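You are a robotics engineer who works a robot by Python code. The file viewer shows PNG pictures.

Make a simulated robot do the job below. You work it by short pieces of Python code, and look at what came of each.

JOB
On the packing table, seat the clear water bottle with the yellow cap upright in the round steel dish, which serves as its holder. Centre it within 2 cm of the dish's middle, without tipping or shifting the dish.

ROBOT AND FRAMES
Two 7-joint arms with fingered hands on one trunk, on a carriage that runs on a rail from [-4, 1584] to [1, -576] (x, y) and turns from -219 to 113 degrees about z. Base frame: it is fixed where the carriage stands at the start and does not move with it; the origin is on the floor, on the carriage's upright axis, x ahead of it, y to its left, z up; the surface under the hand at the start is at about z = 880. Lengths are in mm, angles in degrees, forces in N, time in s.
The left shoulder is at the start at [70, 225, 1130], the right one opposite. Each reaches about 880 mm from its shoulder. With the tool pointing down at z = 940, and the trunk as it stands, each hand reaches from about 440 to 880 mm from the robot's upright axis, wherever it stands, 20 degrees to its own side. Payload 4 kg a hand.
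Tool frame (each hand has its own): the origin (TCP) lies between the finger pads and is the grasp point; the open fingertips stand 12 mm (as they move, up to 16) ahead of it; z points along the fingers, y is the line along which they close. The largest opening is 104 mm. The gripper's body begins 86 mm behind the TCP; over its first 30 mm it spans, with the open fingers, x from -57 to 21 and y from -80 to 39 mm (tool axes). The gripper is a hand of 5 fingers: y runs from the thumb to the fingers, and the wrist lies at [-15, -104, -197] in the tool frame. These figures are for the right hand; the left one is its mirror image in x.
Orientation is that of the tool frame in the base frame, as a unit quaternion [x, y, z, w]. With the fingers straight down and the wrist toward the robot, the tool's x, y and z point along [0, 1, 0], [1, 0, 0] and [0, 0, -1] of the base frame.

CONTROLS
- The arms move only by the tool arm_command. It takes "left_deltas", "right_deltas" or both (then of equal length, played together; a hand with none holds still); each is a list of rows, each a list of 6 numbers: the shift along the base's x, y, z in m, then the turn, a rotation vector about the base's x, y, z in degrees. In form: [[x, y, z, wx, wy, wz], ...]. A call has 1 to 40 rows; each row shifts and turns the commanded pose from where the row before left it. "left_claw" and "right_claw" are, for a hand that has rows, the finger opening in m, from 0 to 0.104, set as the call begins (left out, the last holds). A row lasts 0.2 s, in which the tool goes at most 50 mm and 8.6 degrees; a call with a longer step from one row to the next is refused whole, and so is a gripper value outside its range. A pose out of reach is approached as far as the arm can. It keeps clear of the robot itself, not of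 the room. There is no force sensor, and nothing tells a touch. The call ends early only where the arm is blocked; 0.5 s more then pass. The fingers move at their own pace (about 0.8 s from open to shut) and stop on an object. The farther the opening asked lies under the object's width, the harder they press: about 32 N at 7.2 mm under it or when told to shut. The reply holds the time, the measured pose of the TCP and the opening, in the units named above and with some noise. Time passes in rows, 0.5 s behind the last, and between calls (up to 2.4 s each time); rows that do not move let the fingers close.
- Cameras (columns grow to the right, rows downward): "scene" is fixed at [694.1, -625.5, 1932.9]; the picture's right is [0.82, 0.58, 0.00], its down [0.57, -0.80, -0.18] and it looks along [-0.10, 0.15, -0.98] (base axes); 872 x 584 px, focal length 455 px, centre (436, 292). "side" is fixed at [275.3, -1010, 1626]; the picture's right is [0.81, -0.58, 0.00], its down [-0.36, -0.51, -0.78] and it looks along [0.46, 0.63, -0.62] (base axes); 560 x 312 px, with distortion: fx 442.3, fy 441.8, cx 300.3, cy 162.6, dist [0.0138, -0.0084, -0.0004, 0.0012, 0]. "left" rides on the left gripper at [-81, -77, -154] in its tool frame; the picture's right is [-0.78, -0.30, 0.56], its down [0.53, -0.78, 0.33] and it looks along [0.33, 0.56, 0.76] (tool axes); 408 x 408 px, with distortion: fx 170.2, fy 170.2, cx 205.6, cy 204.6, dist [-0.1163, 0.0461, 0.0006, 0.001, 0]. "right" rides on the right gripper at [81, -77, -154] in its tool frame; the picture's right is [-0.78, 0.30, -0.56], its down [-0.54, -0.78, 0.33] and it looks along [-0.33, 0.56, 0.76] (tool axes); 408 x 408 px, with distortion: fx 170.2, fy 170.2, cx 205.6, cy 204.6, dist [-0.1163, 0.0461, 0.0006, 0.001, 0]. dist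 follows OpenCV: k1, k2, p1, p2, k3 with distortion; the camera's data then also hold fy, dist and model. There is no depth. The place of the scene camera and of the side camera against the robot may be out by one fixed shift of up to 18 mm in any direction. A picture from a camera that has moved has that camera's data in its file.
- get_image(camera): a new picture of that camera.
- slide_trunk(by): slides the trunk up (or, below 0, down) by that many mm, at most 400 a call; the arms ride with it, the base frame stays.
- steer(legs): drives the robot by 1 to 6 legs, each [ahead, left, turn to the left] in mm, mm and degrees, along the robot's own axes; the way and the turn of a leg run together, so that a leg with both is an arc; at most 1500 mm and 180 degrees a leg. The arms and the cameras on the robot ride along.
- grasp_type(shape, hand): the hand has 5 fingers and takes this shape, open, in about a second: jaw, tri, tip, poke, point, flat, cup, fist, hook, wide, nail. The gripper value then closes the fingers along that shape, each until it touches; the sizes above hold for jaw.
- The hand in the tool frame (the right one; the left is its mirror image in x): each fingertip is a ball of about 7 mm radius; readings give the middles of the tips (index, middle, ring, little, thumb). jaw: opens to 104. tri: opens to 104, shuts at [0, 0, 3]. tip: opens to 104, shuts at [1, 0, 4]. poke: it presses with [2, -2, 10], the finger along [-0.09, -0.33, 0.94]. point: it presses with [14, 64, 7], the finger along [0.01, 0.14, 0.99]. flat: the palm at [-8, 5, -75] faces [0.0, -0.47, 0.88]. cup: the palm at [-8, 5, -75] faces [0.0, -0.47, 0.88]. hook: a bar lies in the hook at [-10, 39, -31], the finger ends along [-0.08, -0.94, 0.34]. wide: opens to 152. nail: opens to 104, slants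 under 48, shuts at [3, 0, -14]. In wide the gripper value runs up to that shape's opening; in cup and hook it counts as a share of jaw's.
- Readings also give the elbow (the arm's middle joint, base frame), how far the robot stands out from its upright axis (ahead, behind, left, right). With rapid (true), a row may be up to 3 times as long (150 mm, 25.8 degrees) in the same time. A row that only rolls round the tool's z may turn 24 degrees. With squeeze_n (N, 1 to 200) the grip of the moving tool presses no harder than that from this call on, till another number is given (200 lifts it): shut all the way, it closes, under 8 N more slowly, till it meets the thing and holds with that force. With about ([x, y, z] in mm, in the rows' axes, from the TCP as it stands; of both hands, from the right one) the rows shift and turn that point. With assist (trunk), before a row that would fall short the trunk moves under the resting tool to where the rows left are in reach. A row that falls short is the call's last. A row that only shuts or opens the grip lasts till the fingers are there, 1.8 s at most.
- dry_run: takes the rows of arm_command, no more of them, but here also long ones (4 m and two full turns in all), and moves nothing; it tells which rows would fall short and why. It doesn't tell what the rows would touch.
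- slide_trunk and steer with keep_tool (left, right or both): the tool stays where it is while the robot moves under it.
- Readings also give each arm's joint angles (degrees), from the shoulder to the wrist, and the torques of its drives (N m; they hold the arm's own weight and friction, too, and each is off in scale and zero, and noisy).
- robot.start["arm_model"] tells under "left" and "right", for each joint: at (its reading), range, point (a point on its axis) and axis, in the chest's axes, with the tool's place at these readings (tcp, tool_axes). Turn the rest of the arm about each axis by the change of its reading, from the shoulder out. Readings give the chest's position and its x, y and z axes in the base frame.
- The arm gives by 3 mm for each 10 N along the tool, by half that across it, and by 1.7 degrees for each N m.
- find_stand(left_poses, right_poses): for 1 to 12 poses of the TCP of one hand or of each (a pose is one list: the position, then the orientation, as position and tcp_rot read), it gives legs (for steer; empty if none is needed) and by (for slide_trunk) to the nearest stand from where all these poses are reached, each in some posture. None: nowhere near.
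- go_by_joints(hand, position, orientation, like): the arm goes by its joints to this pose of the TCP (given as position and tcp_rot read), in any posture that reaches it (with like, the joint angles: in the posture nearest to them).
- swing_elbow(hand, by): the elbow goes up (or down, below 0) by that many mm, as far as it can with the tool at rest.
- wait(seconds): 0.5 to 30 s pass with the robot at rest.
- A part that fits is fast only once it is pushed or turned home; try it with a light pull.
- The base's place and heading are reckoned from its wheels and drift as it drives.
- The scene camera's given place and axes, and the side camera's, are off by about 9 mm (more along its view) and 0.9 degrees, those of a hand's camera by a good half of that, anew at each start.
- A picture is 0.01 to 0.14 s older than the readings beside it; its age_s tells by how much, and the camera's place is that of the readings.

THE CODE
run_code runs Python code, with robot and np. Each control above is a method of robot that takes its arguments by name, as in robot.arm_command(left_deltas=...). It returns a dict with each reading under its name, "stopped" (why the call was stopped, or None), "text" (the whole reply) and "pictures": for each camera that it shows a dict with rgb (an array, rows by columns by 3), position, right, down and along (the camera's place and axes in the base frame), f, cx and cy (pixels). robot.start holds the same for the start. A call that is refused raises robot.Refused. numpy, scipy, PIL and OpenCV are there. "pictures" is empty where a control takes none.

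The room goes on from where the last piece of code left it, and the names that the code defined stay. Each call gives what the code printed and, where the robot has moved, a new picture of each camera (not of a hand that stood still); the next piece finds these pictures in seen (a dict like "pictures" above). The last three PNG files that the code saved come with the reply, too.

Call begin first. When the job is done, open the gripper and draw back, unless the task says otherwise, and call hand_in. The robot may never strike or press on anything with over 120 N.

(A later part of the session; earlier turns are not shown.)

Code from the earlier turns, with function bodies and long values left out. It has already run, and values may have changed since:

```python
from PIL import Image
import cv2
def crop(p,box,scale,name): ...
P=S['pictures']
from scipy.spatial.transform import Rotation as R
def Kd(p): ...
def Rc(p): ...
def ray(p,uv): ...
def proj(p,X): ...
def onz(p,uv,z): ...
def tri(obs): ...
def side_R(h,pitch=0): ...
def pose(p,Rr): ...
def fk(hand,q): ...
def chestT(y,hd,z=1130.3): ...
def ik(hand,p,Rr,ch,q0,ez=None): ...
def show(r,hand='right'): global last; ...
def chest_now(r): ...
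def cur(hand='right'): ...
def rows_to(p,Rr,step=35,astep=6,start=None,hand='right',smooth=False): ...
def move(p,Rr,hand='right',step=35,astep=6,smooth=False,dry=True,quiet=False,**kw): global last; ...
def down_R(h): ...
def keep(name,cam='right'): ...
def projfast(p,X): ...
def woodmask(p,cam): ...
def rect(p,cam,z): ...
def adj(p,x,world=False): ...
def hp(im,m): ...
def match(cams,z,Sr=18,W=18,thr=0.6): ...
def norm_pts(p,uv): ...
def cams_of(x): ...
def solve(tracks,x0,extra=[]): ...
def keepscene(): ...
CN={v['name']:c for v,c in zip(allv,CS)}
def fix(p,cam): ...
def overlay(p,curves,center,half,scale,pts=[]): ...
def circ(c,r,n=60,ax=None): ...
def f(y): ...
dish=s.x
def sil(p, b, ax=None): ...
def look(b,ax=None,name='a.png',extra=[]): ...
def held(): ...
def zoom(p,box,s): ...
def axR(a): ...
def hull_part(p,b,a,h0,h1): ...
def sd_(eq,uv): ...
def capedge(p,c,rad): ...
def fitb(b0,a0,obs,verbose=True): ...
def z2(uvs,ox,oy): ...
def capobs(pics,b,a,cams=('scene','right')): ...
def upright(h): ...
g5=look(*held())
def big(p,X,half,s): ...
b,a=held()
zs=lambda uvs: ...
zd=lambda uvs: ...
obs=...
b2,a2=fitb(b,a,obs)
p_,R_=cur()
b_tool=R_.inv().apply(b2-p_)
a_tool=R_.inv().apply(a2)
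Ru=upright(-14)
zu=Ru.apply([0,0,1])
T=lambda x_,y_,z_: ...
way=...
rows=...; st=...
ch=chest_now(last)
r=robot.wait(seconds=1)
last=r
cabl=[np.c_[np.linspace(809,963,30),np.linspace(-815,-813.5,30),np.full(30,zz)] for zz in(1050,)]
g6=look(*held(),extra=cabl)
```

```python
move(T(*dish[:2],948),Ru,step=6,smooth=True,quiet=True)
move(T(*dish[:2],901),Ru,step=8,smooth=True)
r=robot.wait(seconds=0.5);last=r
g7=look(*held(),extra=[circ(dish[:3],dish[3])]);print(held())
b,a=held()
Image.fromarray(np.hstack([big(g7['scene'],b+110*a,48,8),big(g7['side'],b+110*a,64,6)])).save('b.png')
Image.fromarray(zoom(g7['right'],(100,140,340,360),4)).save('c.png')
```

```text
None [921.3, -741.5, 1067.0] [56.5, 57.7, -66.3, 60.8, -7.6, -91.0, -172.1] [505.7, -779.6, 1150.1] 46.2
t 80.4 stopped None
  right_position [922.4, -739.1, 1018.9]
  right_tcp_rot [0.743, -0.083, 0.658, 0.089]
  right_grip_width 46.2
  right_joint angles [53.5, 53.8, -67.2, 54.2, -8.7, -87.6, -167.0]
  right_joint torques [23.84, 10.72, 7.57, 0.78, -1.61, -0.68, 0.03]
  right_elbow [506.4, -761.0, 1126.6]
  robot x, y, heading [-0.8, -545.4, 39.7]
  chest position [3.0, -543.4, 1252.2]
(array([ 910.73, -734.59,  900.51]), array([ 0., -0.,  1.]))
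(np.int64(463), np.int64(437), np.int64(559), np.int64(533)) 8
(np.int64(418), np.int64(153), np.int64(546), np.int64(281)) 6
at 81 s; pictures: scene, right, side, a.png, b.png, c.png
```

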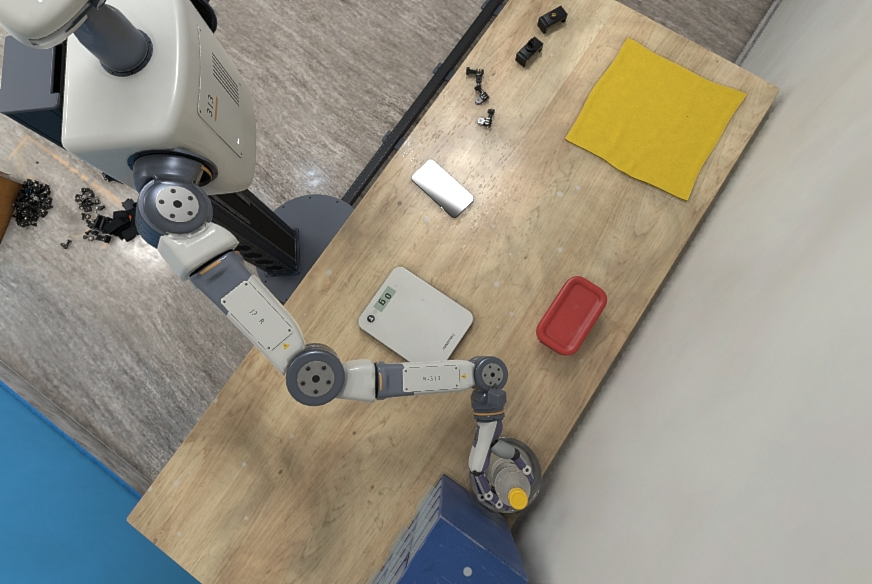

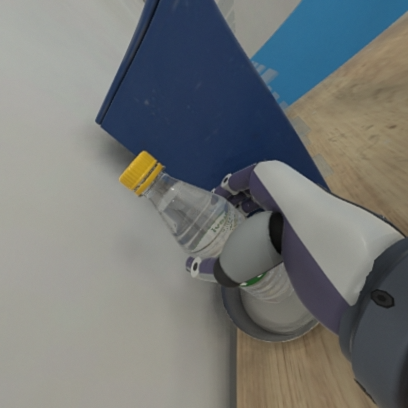

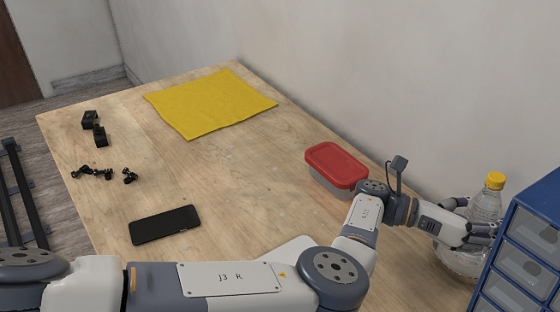

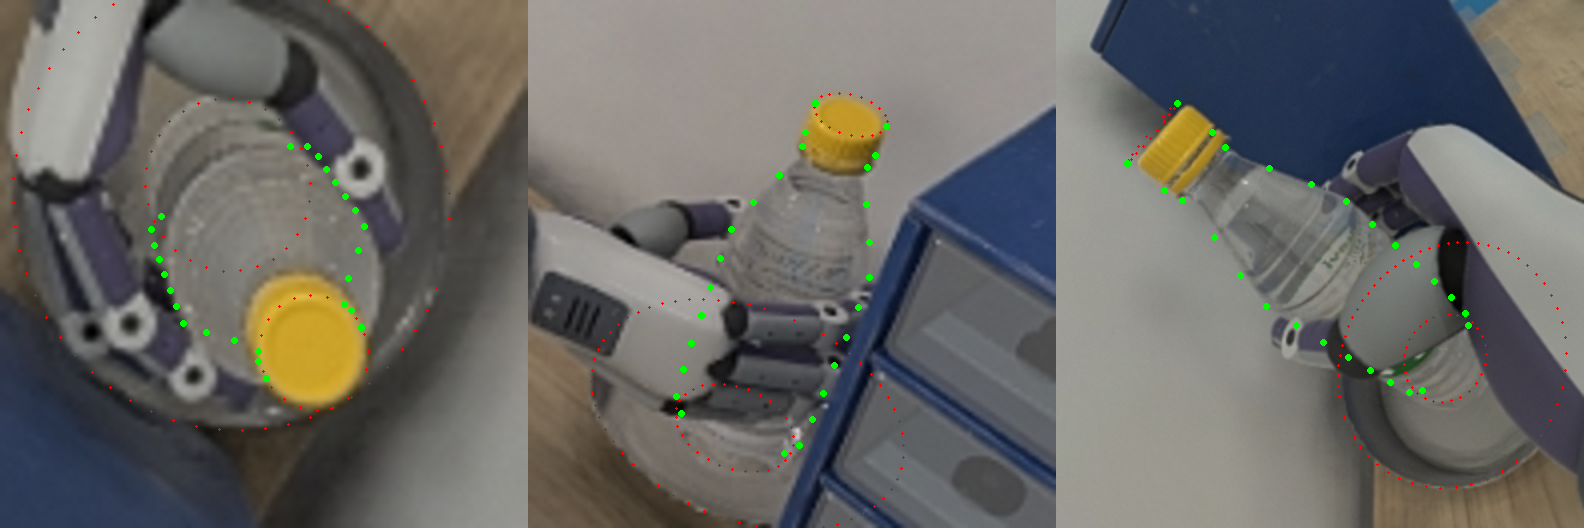

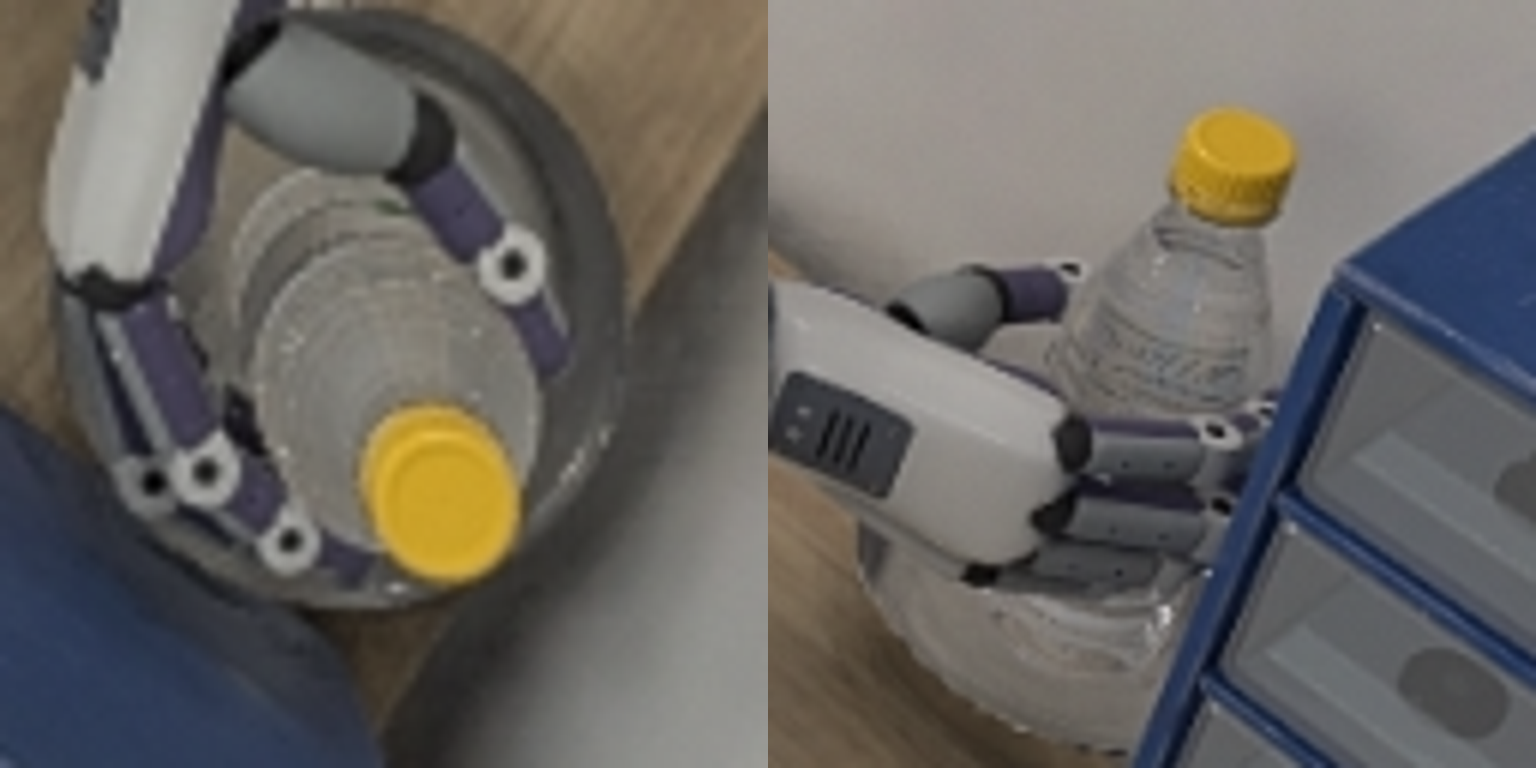

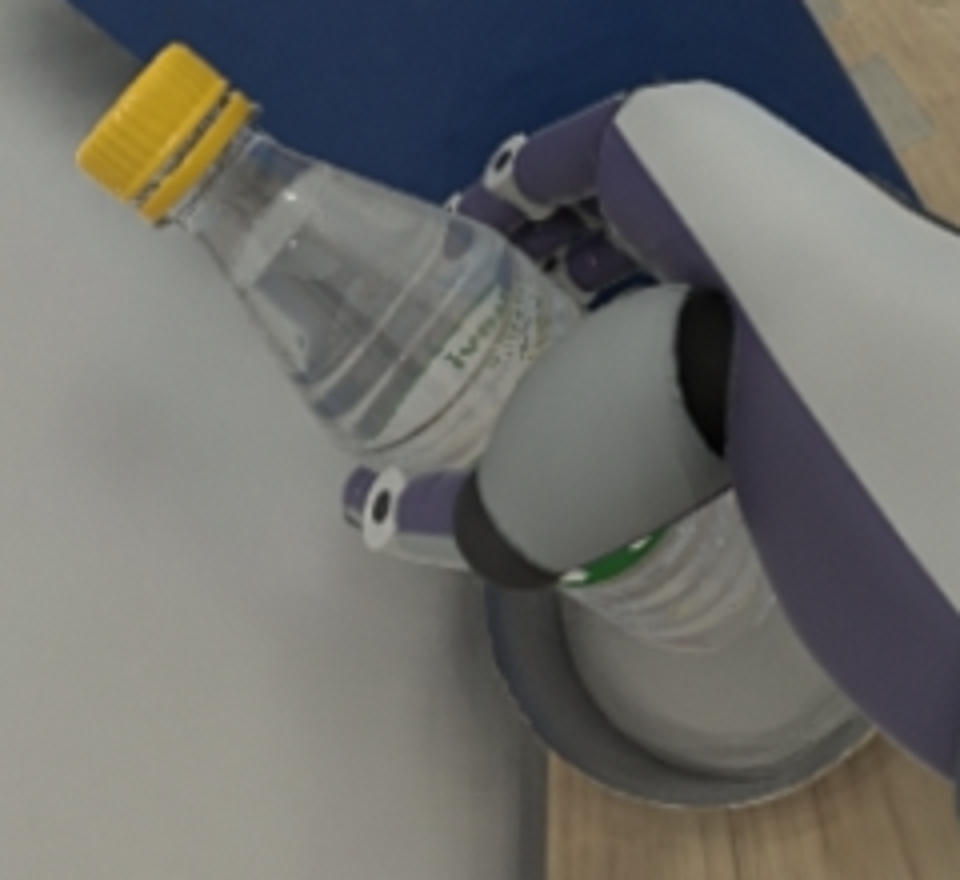

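```python
zs=lambda uvs:[(u/8-.5+463,v/8-.5+437) for u,v in uvs]
zd=lambda uvs:[((u-768)/6-.5+418,v/6-.5+153) for u,v in uvs]
obs=capobs(g7,b,a,('scene','right','side'))
obs+=[(g7['scene'],(0,170),zs([(232,265),(250,205),(300,168),(542,410),(530,465),(248,380)])),
      (g7['side'],(0,170),zd([(1065,657),(1110,670),(1160,655),(1046,360),(1075,295),(1272,340),(1272,280)])),
      (g7['right'],(0,170),z2([(600,614),(690,652),(750,632),(338,448),(283,368),(237,292),(350,172),(440,205),(520,247)],0,0))]
b3,a3=fitb(b,a,obs);print(dish)
```

```text
base [ 910.49 -731.32  899.13] top [ 910.94 -737.14 1114.05] tilt deg [ 0.12 -1.55] rms 0.9
[ 910.57 -735.95  922.25   75.42]
at 81 s; pictures: none, as the robot has not moved
```

```python
p_,R_=cur();b_tool=R_.inv().apply(b3-p_);a_tool=R_.inv().apply(a3);print(b_tool,a_tool)
Ru=upright(-14)
move(T(*dish[:2],895),Ru,step=3,astep=0.7,smooth=True,quiet=True)
def tq(n=3):
    global last
    out=[]
    for i in range(n):
        last=robot.wait(seconds=0.5);out.append(last['right_joint torques'])
    return np.mean(out,0)
t0=tq(2);print(held(),t0)
for i in range(8):
    last=robot.arm_command(right_deltas=[[0,0,-0.001,0,0,0]]*2)
    t1=np.array(last['right_joint torques']);print(i,last['stopped'],held()[0],np.degrees(held()[1][:2]),t1,last['right_grip_width'])
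    if t1[4]>t0[4]+0.55: break
```

```text
[-120.38   -7.44    0.79] [ 0.99  0.05 -0.11]
None [922.4, -739.7, 1015.2] [53.1, 53.2, -67.9, 53.2, -9.9, -87.5, -166.4] [506.0, -758.5, 1125.7] 46.2
(array([ 911.68, -735.32,  895.14]), array([-0.01, -0.  ,  1.  ])) [23.77 11.51  7.29  1.   -1.5  -0.77 -0.01]
0 None [ 911.26 -737.25  894.43] [-0.49  0.07] [19.66  9.26  5.7   1.22 -0.78 -0.45 -0.12] 46.2
at 84 s; pictures: scene, right, side
```

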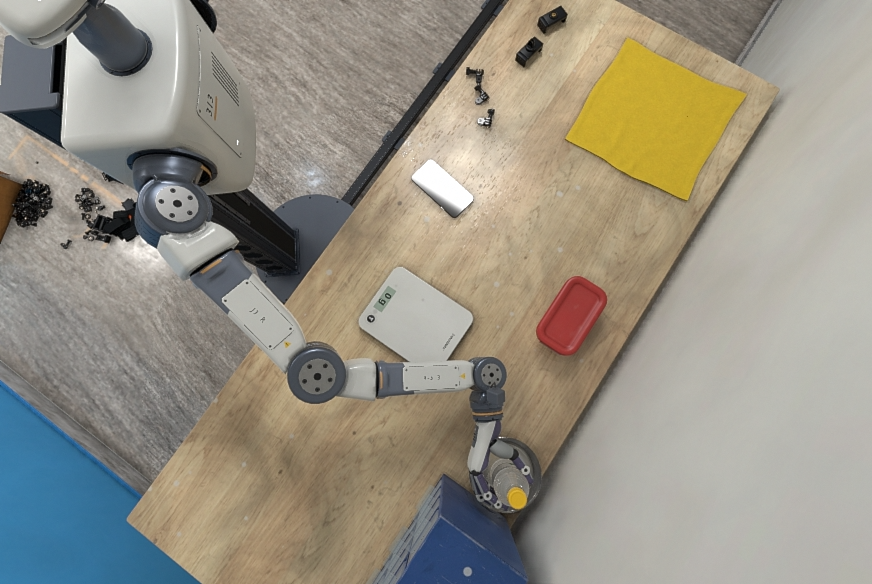

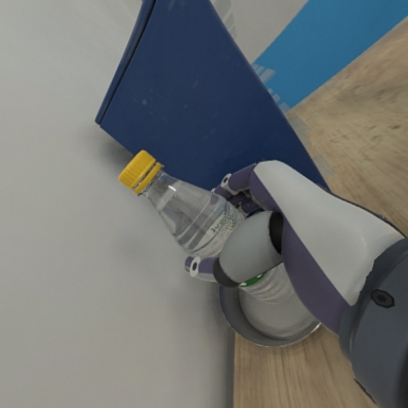

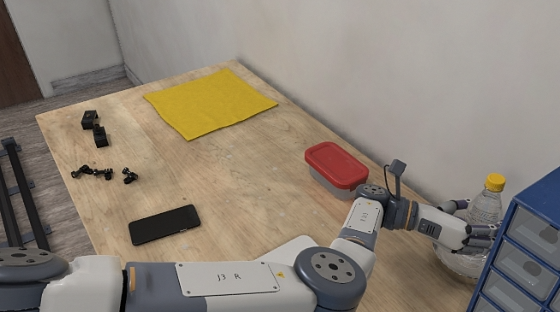

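```python
print(tq(3),held())
g8=look(*held(),extra=[circ(dish[:3],dish[3])])
tiles=[]
for n in('scene','side','v5','s1','v7'):
    tiles.append(overlay(CN[n],[circ([dish[0],dish[1],893],64,40),circ([dish[0],dish[1],893],55,20)],dish[:3],45,6))
tiles.append(overlay(g8['right'],[circ(dish[:3],dish[3]),circ([dish[0],dish[1],893],64,40),circ([dish[0],dish[1],893],55,20)],[dish[0],dish[1],900],67,4))
tiles[-1]=cv2.resize(tiles[-1],(540,540))
Image.fromarray(np.vstack([np.hstack(tiles[:3]),np.hstack(tiles[3:])])).save('b.png')
```

```text
[18.74  8.36  5.68  1.32 -0.54 -0.39 -0.15] (array([ 911.01, -736.86,  894.35]), array([-0.01, -0.  ,  1.  ]))
at 86 s; pictures: scene, side, a.png, b.png
```

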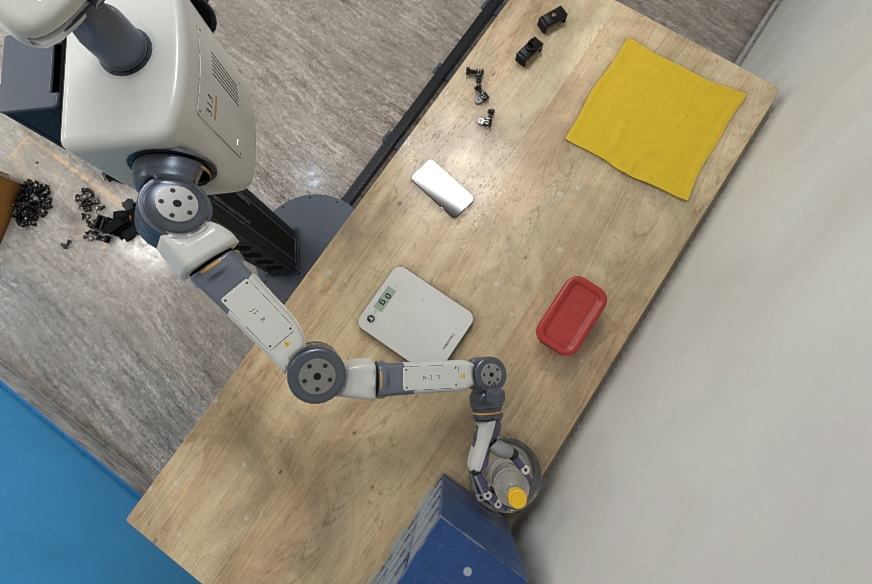

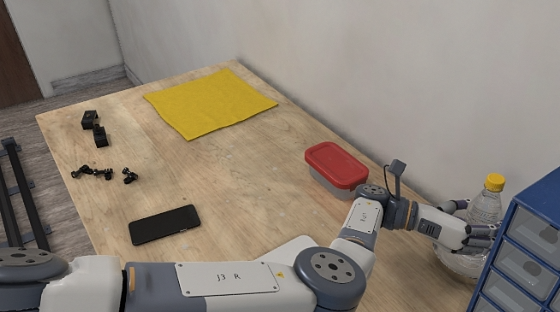

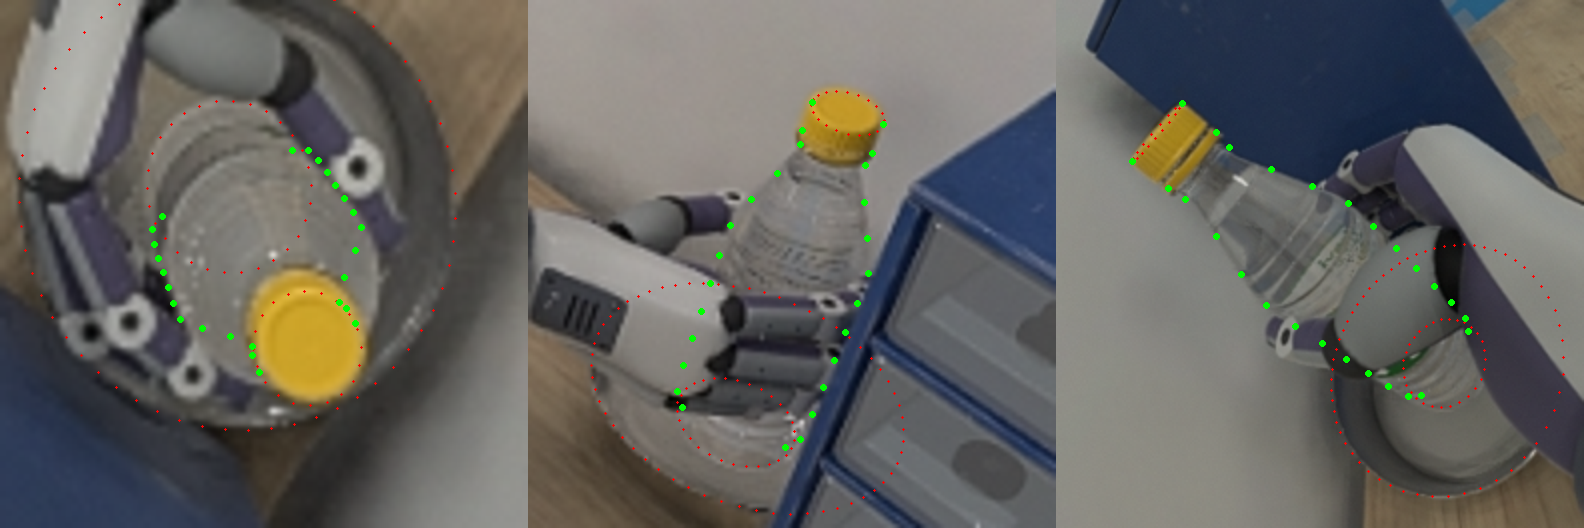

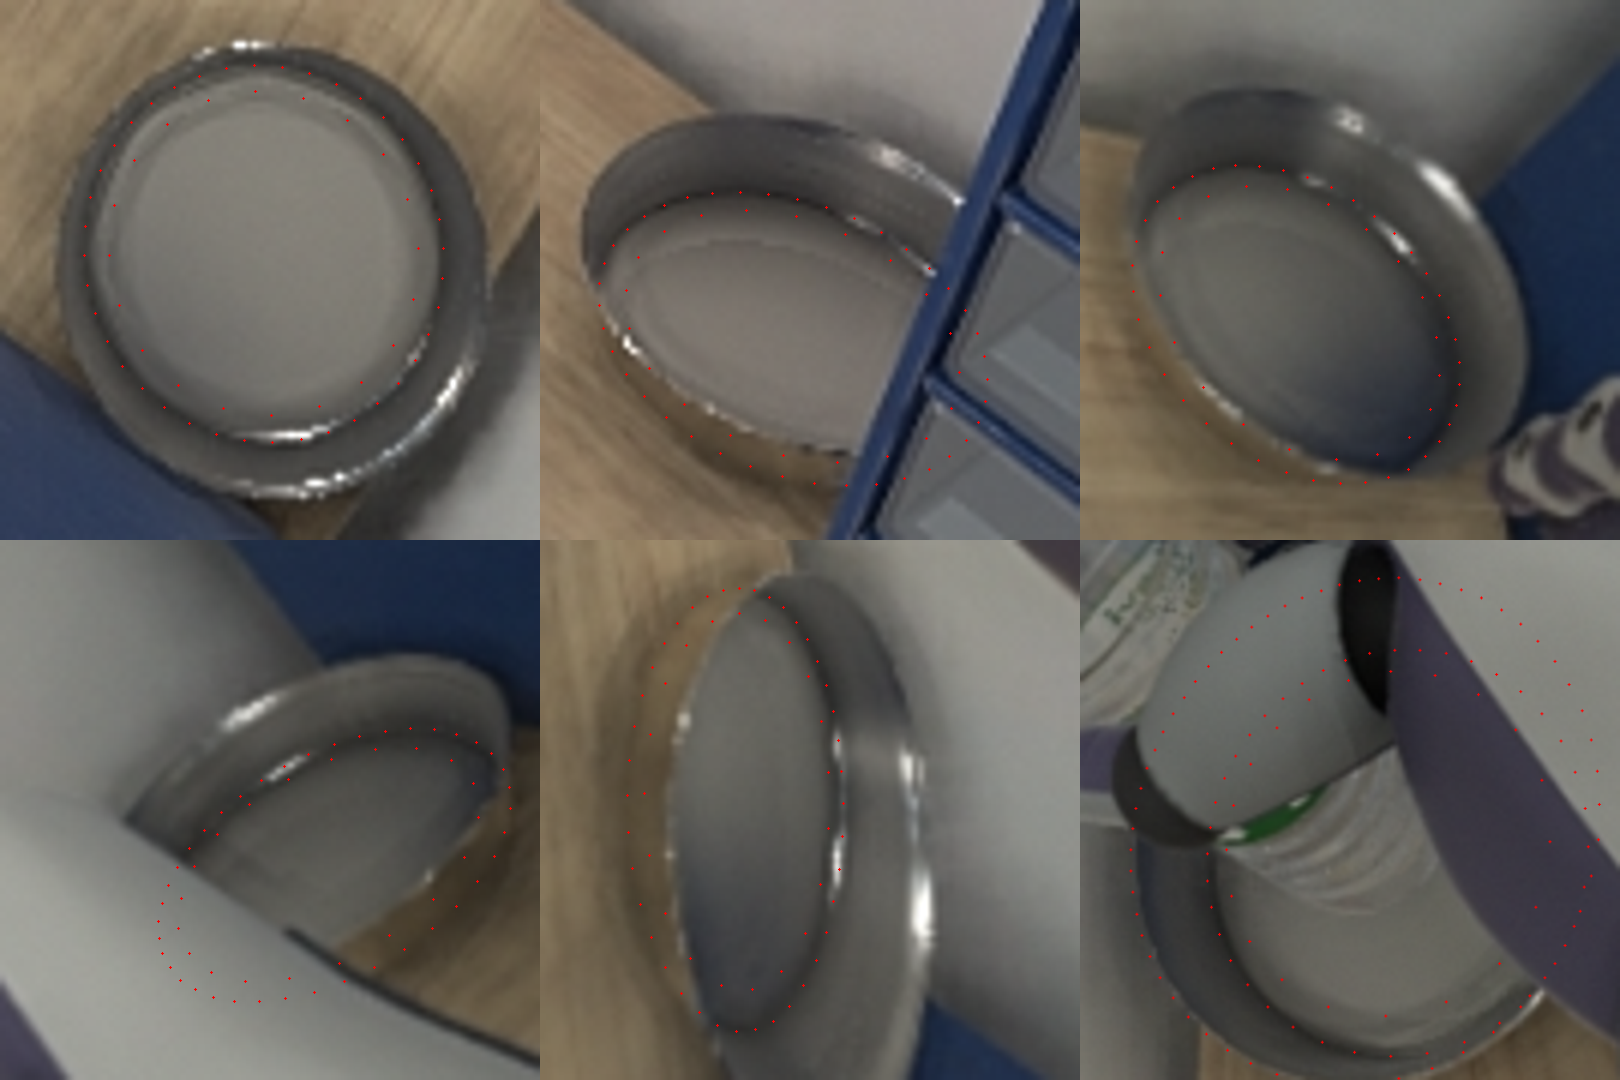

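```python
r=robot.arm_command(right_deltas=[[0]*6]*3,right_claw=0.0,squeeze_n=5);print(r['right_grip_width'],r['right_position'],r['right_joint torques'])
for c in(0.054,0.062,0.072,0.084):
    r=robot.arm_command(right_deltas=[[0]*6]*2,right_claw=c);print(c,r['stopped'],r['right_grip_width'],r['right_position'],r['right_joint torques'])
show(r);print(r['right_fingertips'])
g9=look(np.r_[dish[:2],893],extra=[circ(dish[:3],dish[3])]+[np.c_[np.linspace(809,963,30),np.linspace(-815,-813.5,30),np.full(30,1000)]])
```

```text
50.3 [921.8, -741.6, 1014.3] [18.94, 7.42, 5.8, 1.06, -0.55, -0.36, -0.13]
0.054 None 54.5 [922.8, -741.4, 1012.3] [21.28, 8.65, 6.1, 1.0, -0.95, -0.22, -0.14]
0.062 None 62.4 [922.9, -741.0, 1012.3] [20.59, 9.49, 6.26, 1.11, -0.89, -0.39, -0.1]
0.072 None 72.1 [922.9, -741.1, 1012.3] [20.68, 9.56, 6.23, 1.09, -0.89, -0.42, -0.1]
0.084 None 83.9 [922.9, -741.1, 1012.3] [20.76, 9.25, 6.37, 1.1, -0.92, -0.4, -0.12]
t 90.7 stopped None
  right_position [922.9, -741.1, 1012.3]
  right_tcp_rot [0.739, -0.072, 0.663, 0.097]
  right_grip_width 83.9
  right_joint angles [53.1, 52.8, -67.9, 52.2, -10.0, -87.1, -166.2]
  right_joint torques [20.76, 9.25, 6.37, 1.1, -0.92, -0.4, -0.12]
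  right_elbow [503.5, -754.7, 1124.5]
  robot x, y, heading [-0.8, -545.4, 39.7]
  chest position [2.2, -542.8, 1250.7]
[[5.9, 48.2, 4.4], [-11.3, 48.9, 4.1], [-27.9, 49.2, -0.9], [-41.8, 49.6, -15.1], [-0.5, -49.9, 3.0]]
at 91 s; pictures: scene, right, side, a.png
```

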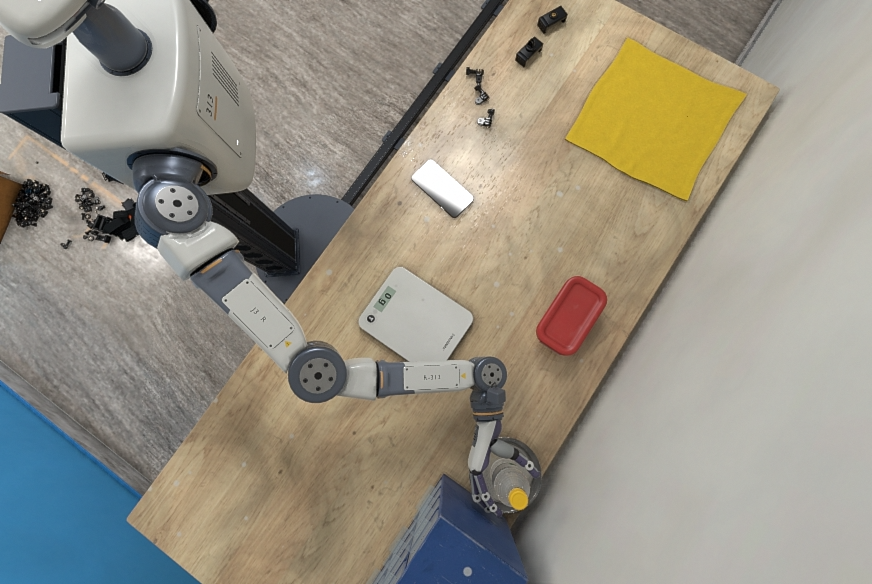

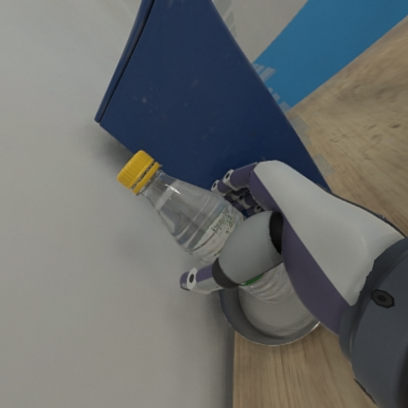

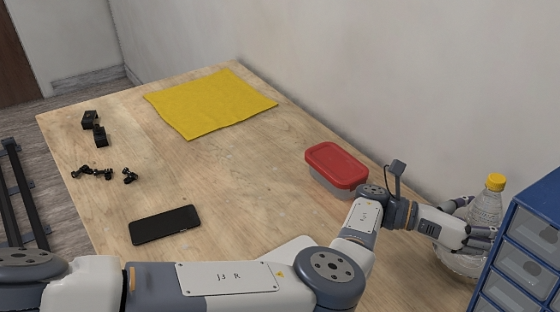

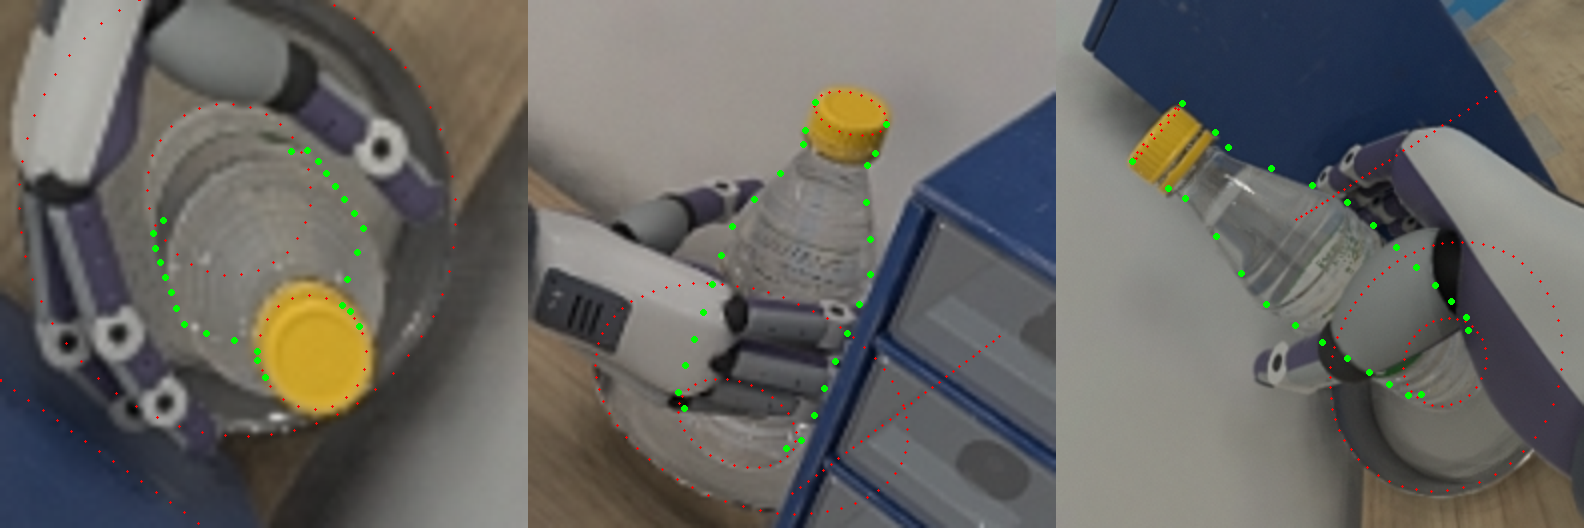

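```python
p_,R_=cur();zu=R_.apply([0,0,1]);zu[2]=0;zu/=np.linalg.norm(zu);yu=R_.apply([0,1,0]);yu[2]=0
print(R_.inv().apply(np.array([911.5,-735.5,1010])-p_))
move(p_-75*zu-3*yu+[0,0,6],R_,step=8,smooth=True,quiet=True)
move((740,-620,1060),side_R(20),step=20,astep=4,smooth=True)
r=robot.arm_command(right_deltas=[[0]*6]*2,right_claw=0.104);last=r
g10=look(np.r_[dish[:2],893],extra=[circ(dish[:3],dish[3])])
```

```text
[ -3.42  -2.87 -12.11]
None [851.7, -720.9, 1019.3] [48.5, 60.3, -69.1, 75.3, -7.2, -102.8, -164.2] [491.6, -800.6, 1134.5] 83.9
t 96.4 stopped None
  right_position [738.9, -619.9, 1059.0]
  right_tcp_rot [0.698, 0.124, 0.695, -0.122]
  right_grip_width 83.9
  right_joint angles [41.2, 75.6, -73.9, 115.0, -21.0, -98.6, -156.9]
  right_joint torques [12.87, 9.83, 8.62, 1.89, -0.8, -0.4, -0.15]
  right_elbow [463.5, -877.0, 1178.9]
  robot x, y, heading [-0.8, -545.4, 39.7]
  chest position [2.1, -542.9, 1251.3]
at 102 s; pictures: scene, right, side, a.png
```

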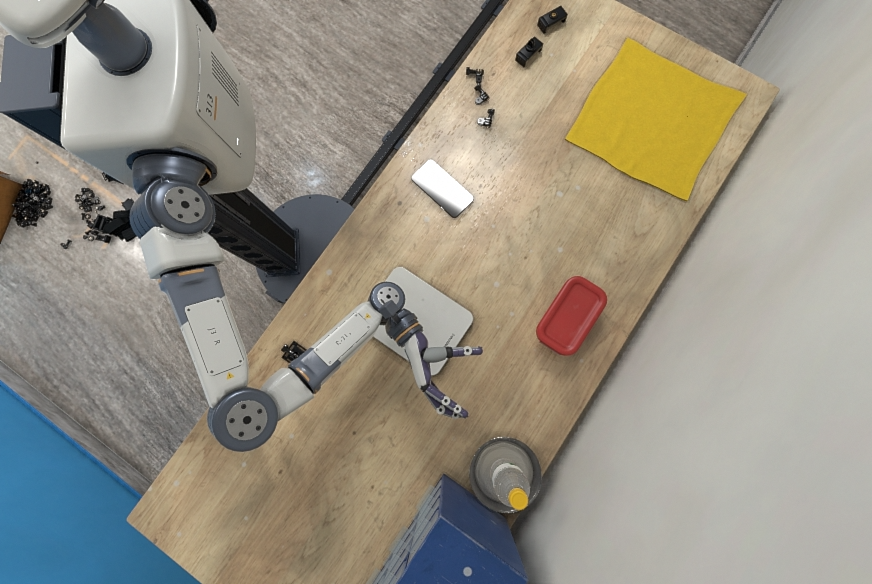

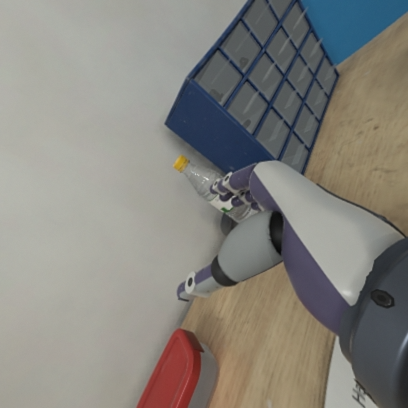

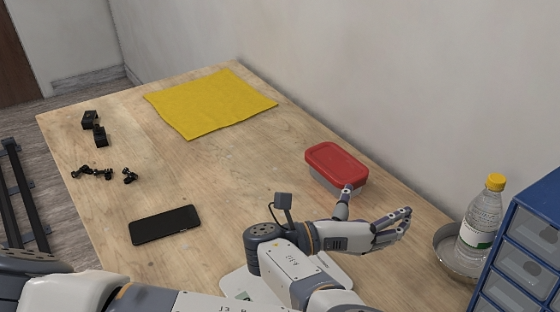

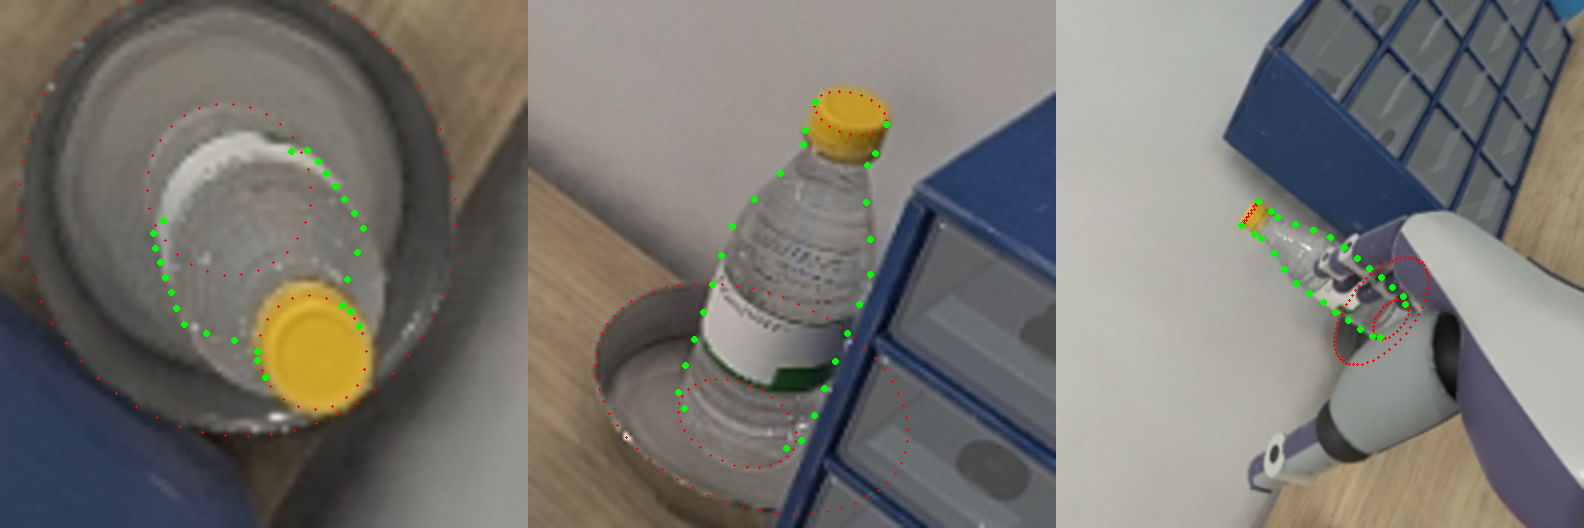

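```python
move((700,-500,1100),side_R(45),step=25,astep=5,smooth=True,quiet=True)
robot.wait(seconds=3)
b=np.r_[dish[:2],893];a=np.array([0,0,1.])
gF=look(b,extra=[circ(dish[:3],dish[3])])
c=tri([(gF[k],capedge(gF[k],projfast(gF[k],b+207*a),rad)[:-1].mean(0)) for k,rad in(('scene',16),('side',14))])
print('cap centre',c,'offset from dish middle',np.linalg.norm(c[0][:2]-dish[:2]))
A=P['scene']['rgb'];B=gF['scene']['rgb']
Image.fromarray(np.hstack([zoom({'rgb':A},(440,420,560,540),6),zoom({'rgb':B},(440,420,560,540),6)])).save('b.png')
Image.fromarray(np.clip(np.abs(A.astype(int)-B)*3,0,255).astype(np.uint8)).save('c.png')
```

```text
None [699.0, -498.0, 1099.7] [44.9, 74.9, -73.0, 123.4, -27.0, -82.2, -163.7] [470.4, -870.6, 1180.8] 98.9
cap centre (array([ 913.4, -736.1, 1099.2]), [np.float64(0.7), np.float64(0.7)]) offset from dish middle 2.8352998625072177
at 107 s; pictures: scene, right, side, a.png, b.png, c.png
```

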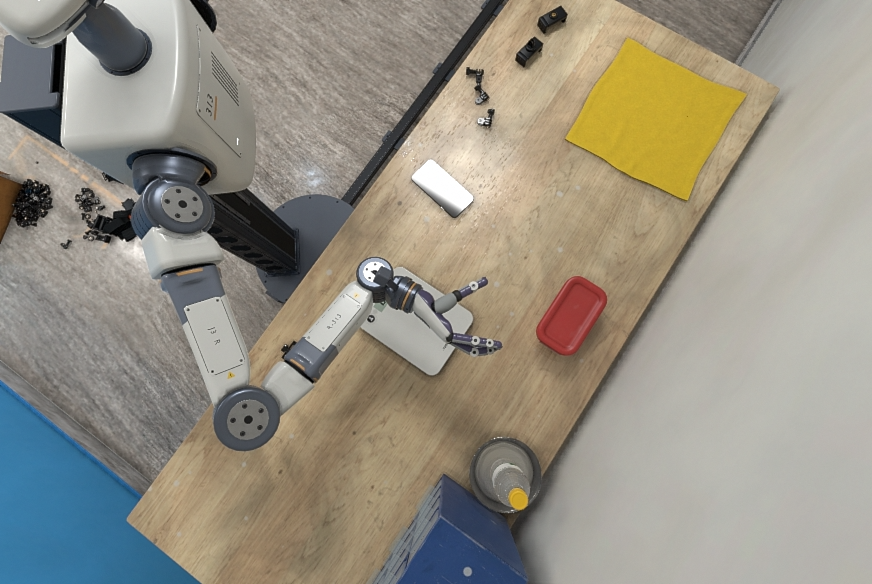

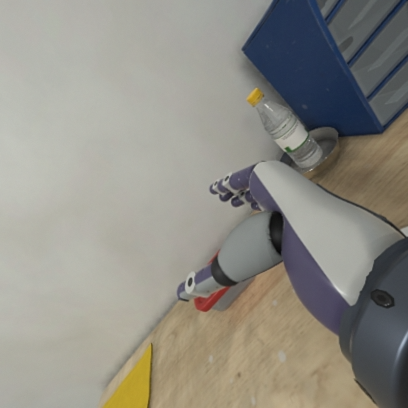

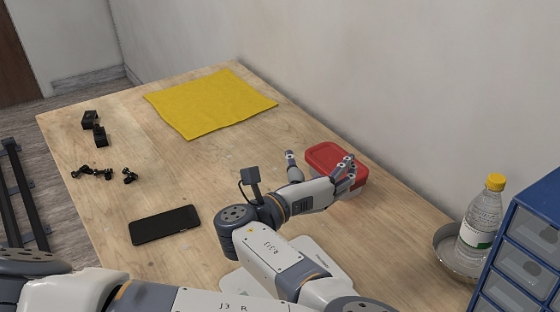

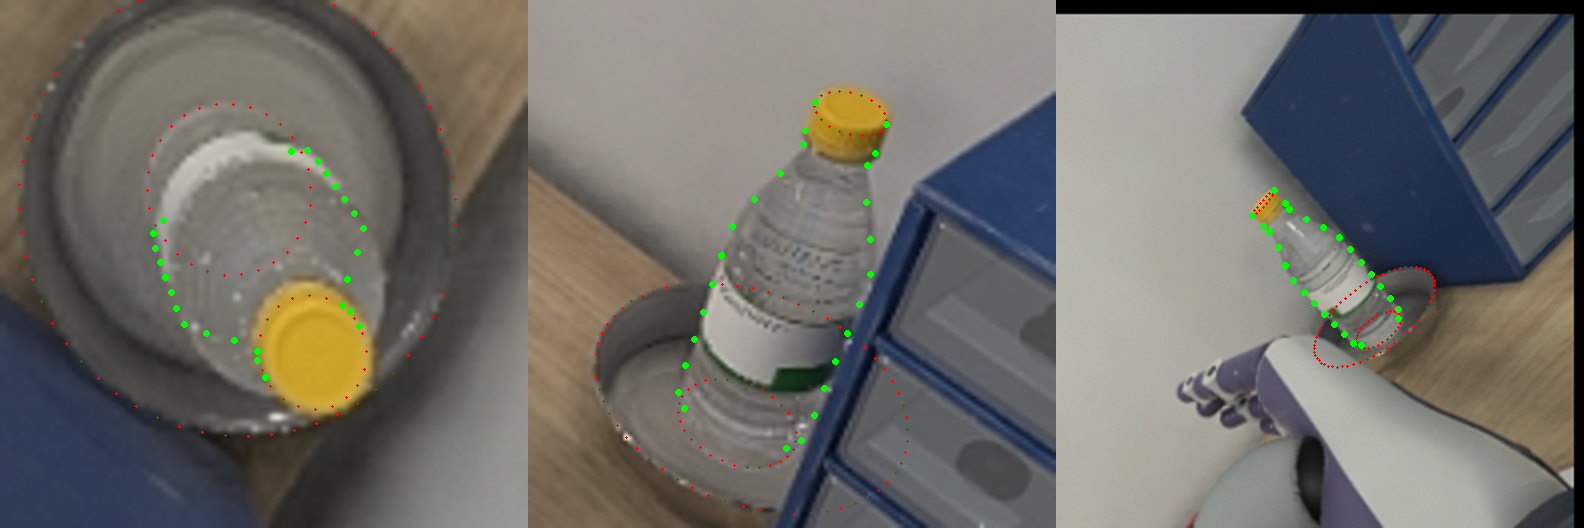

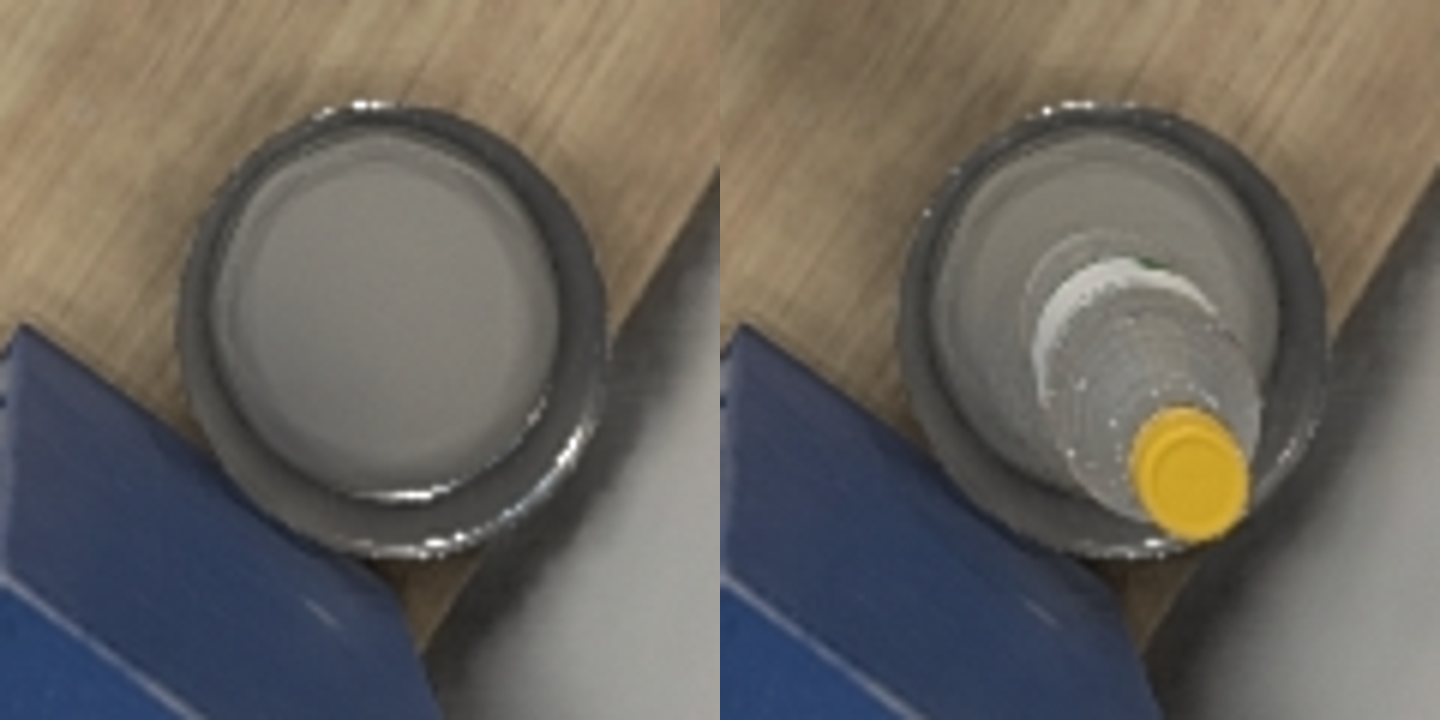

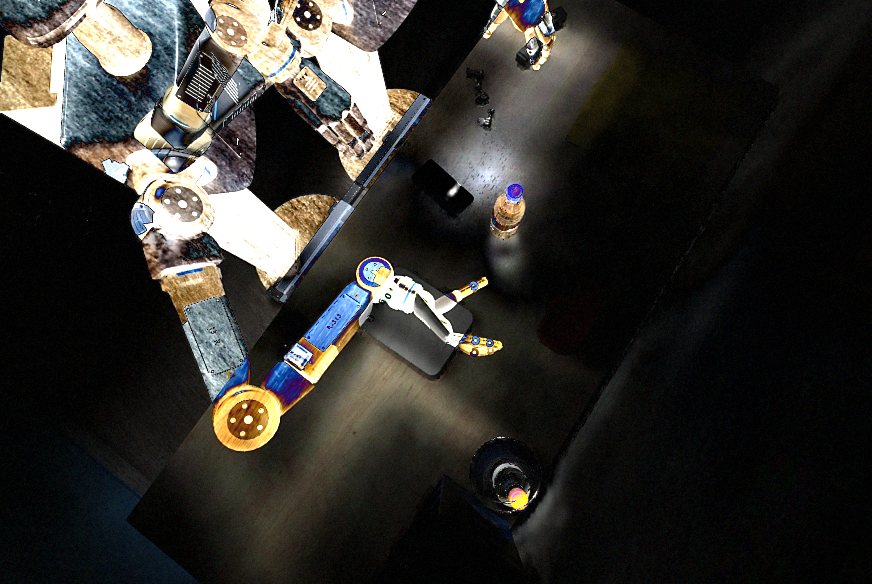

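Request:
hand_in()

```text
Handed in.
```

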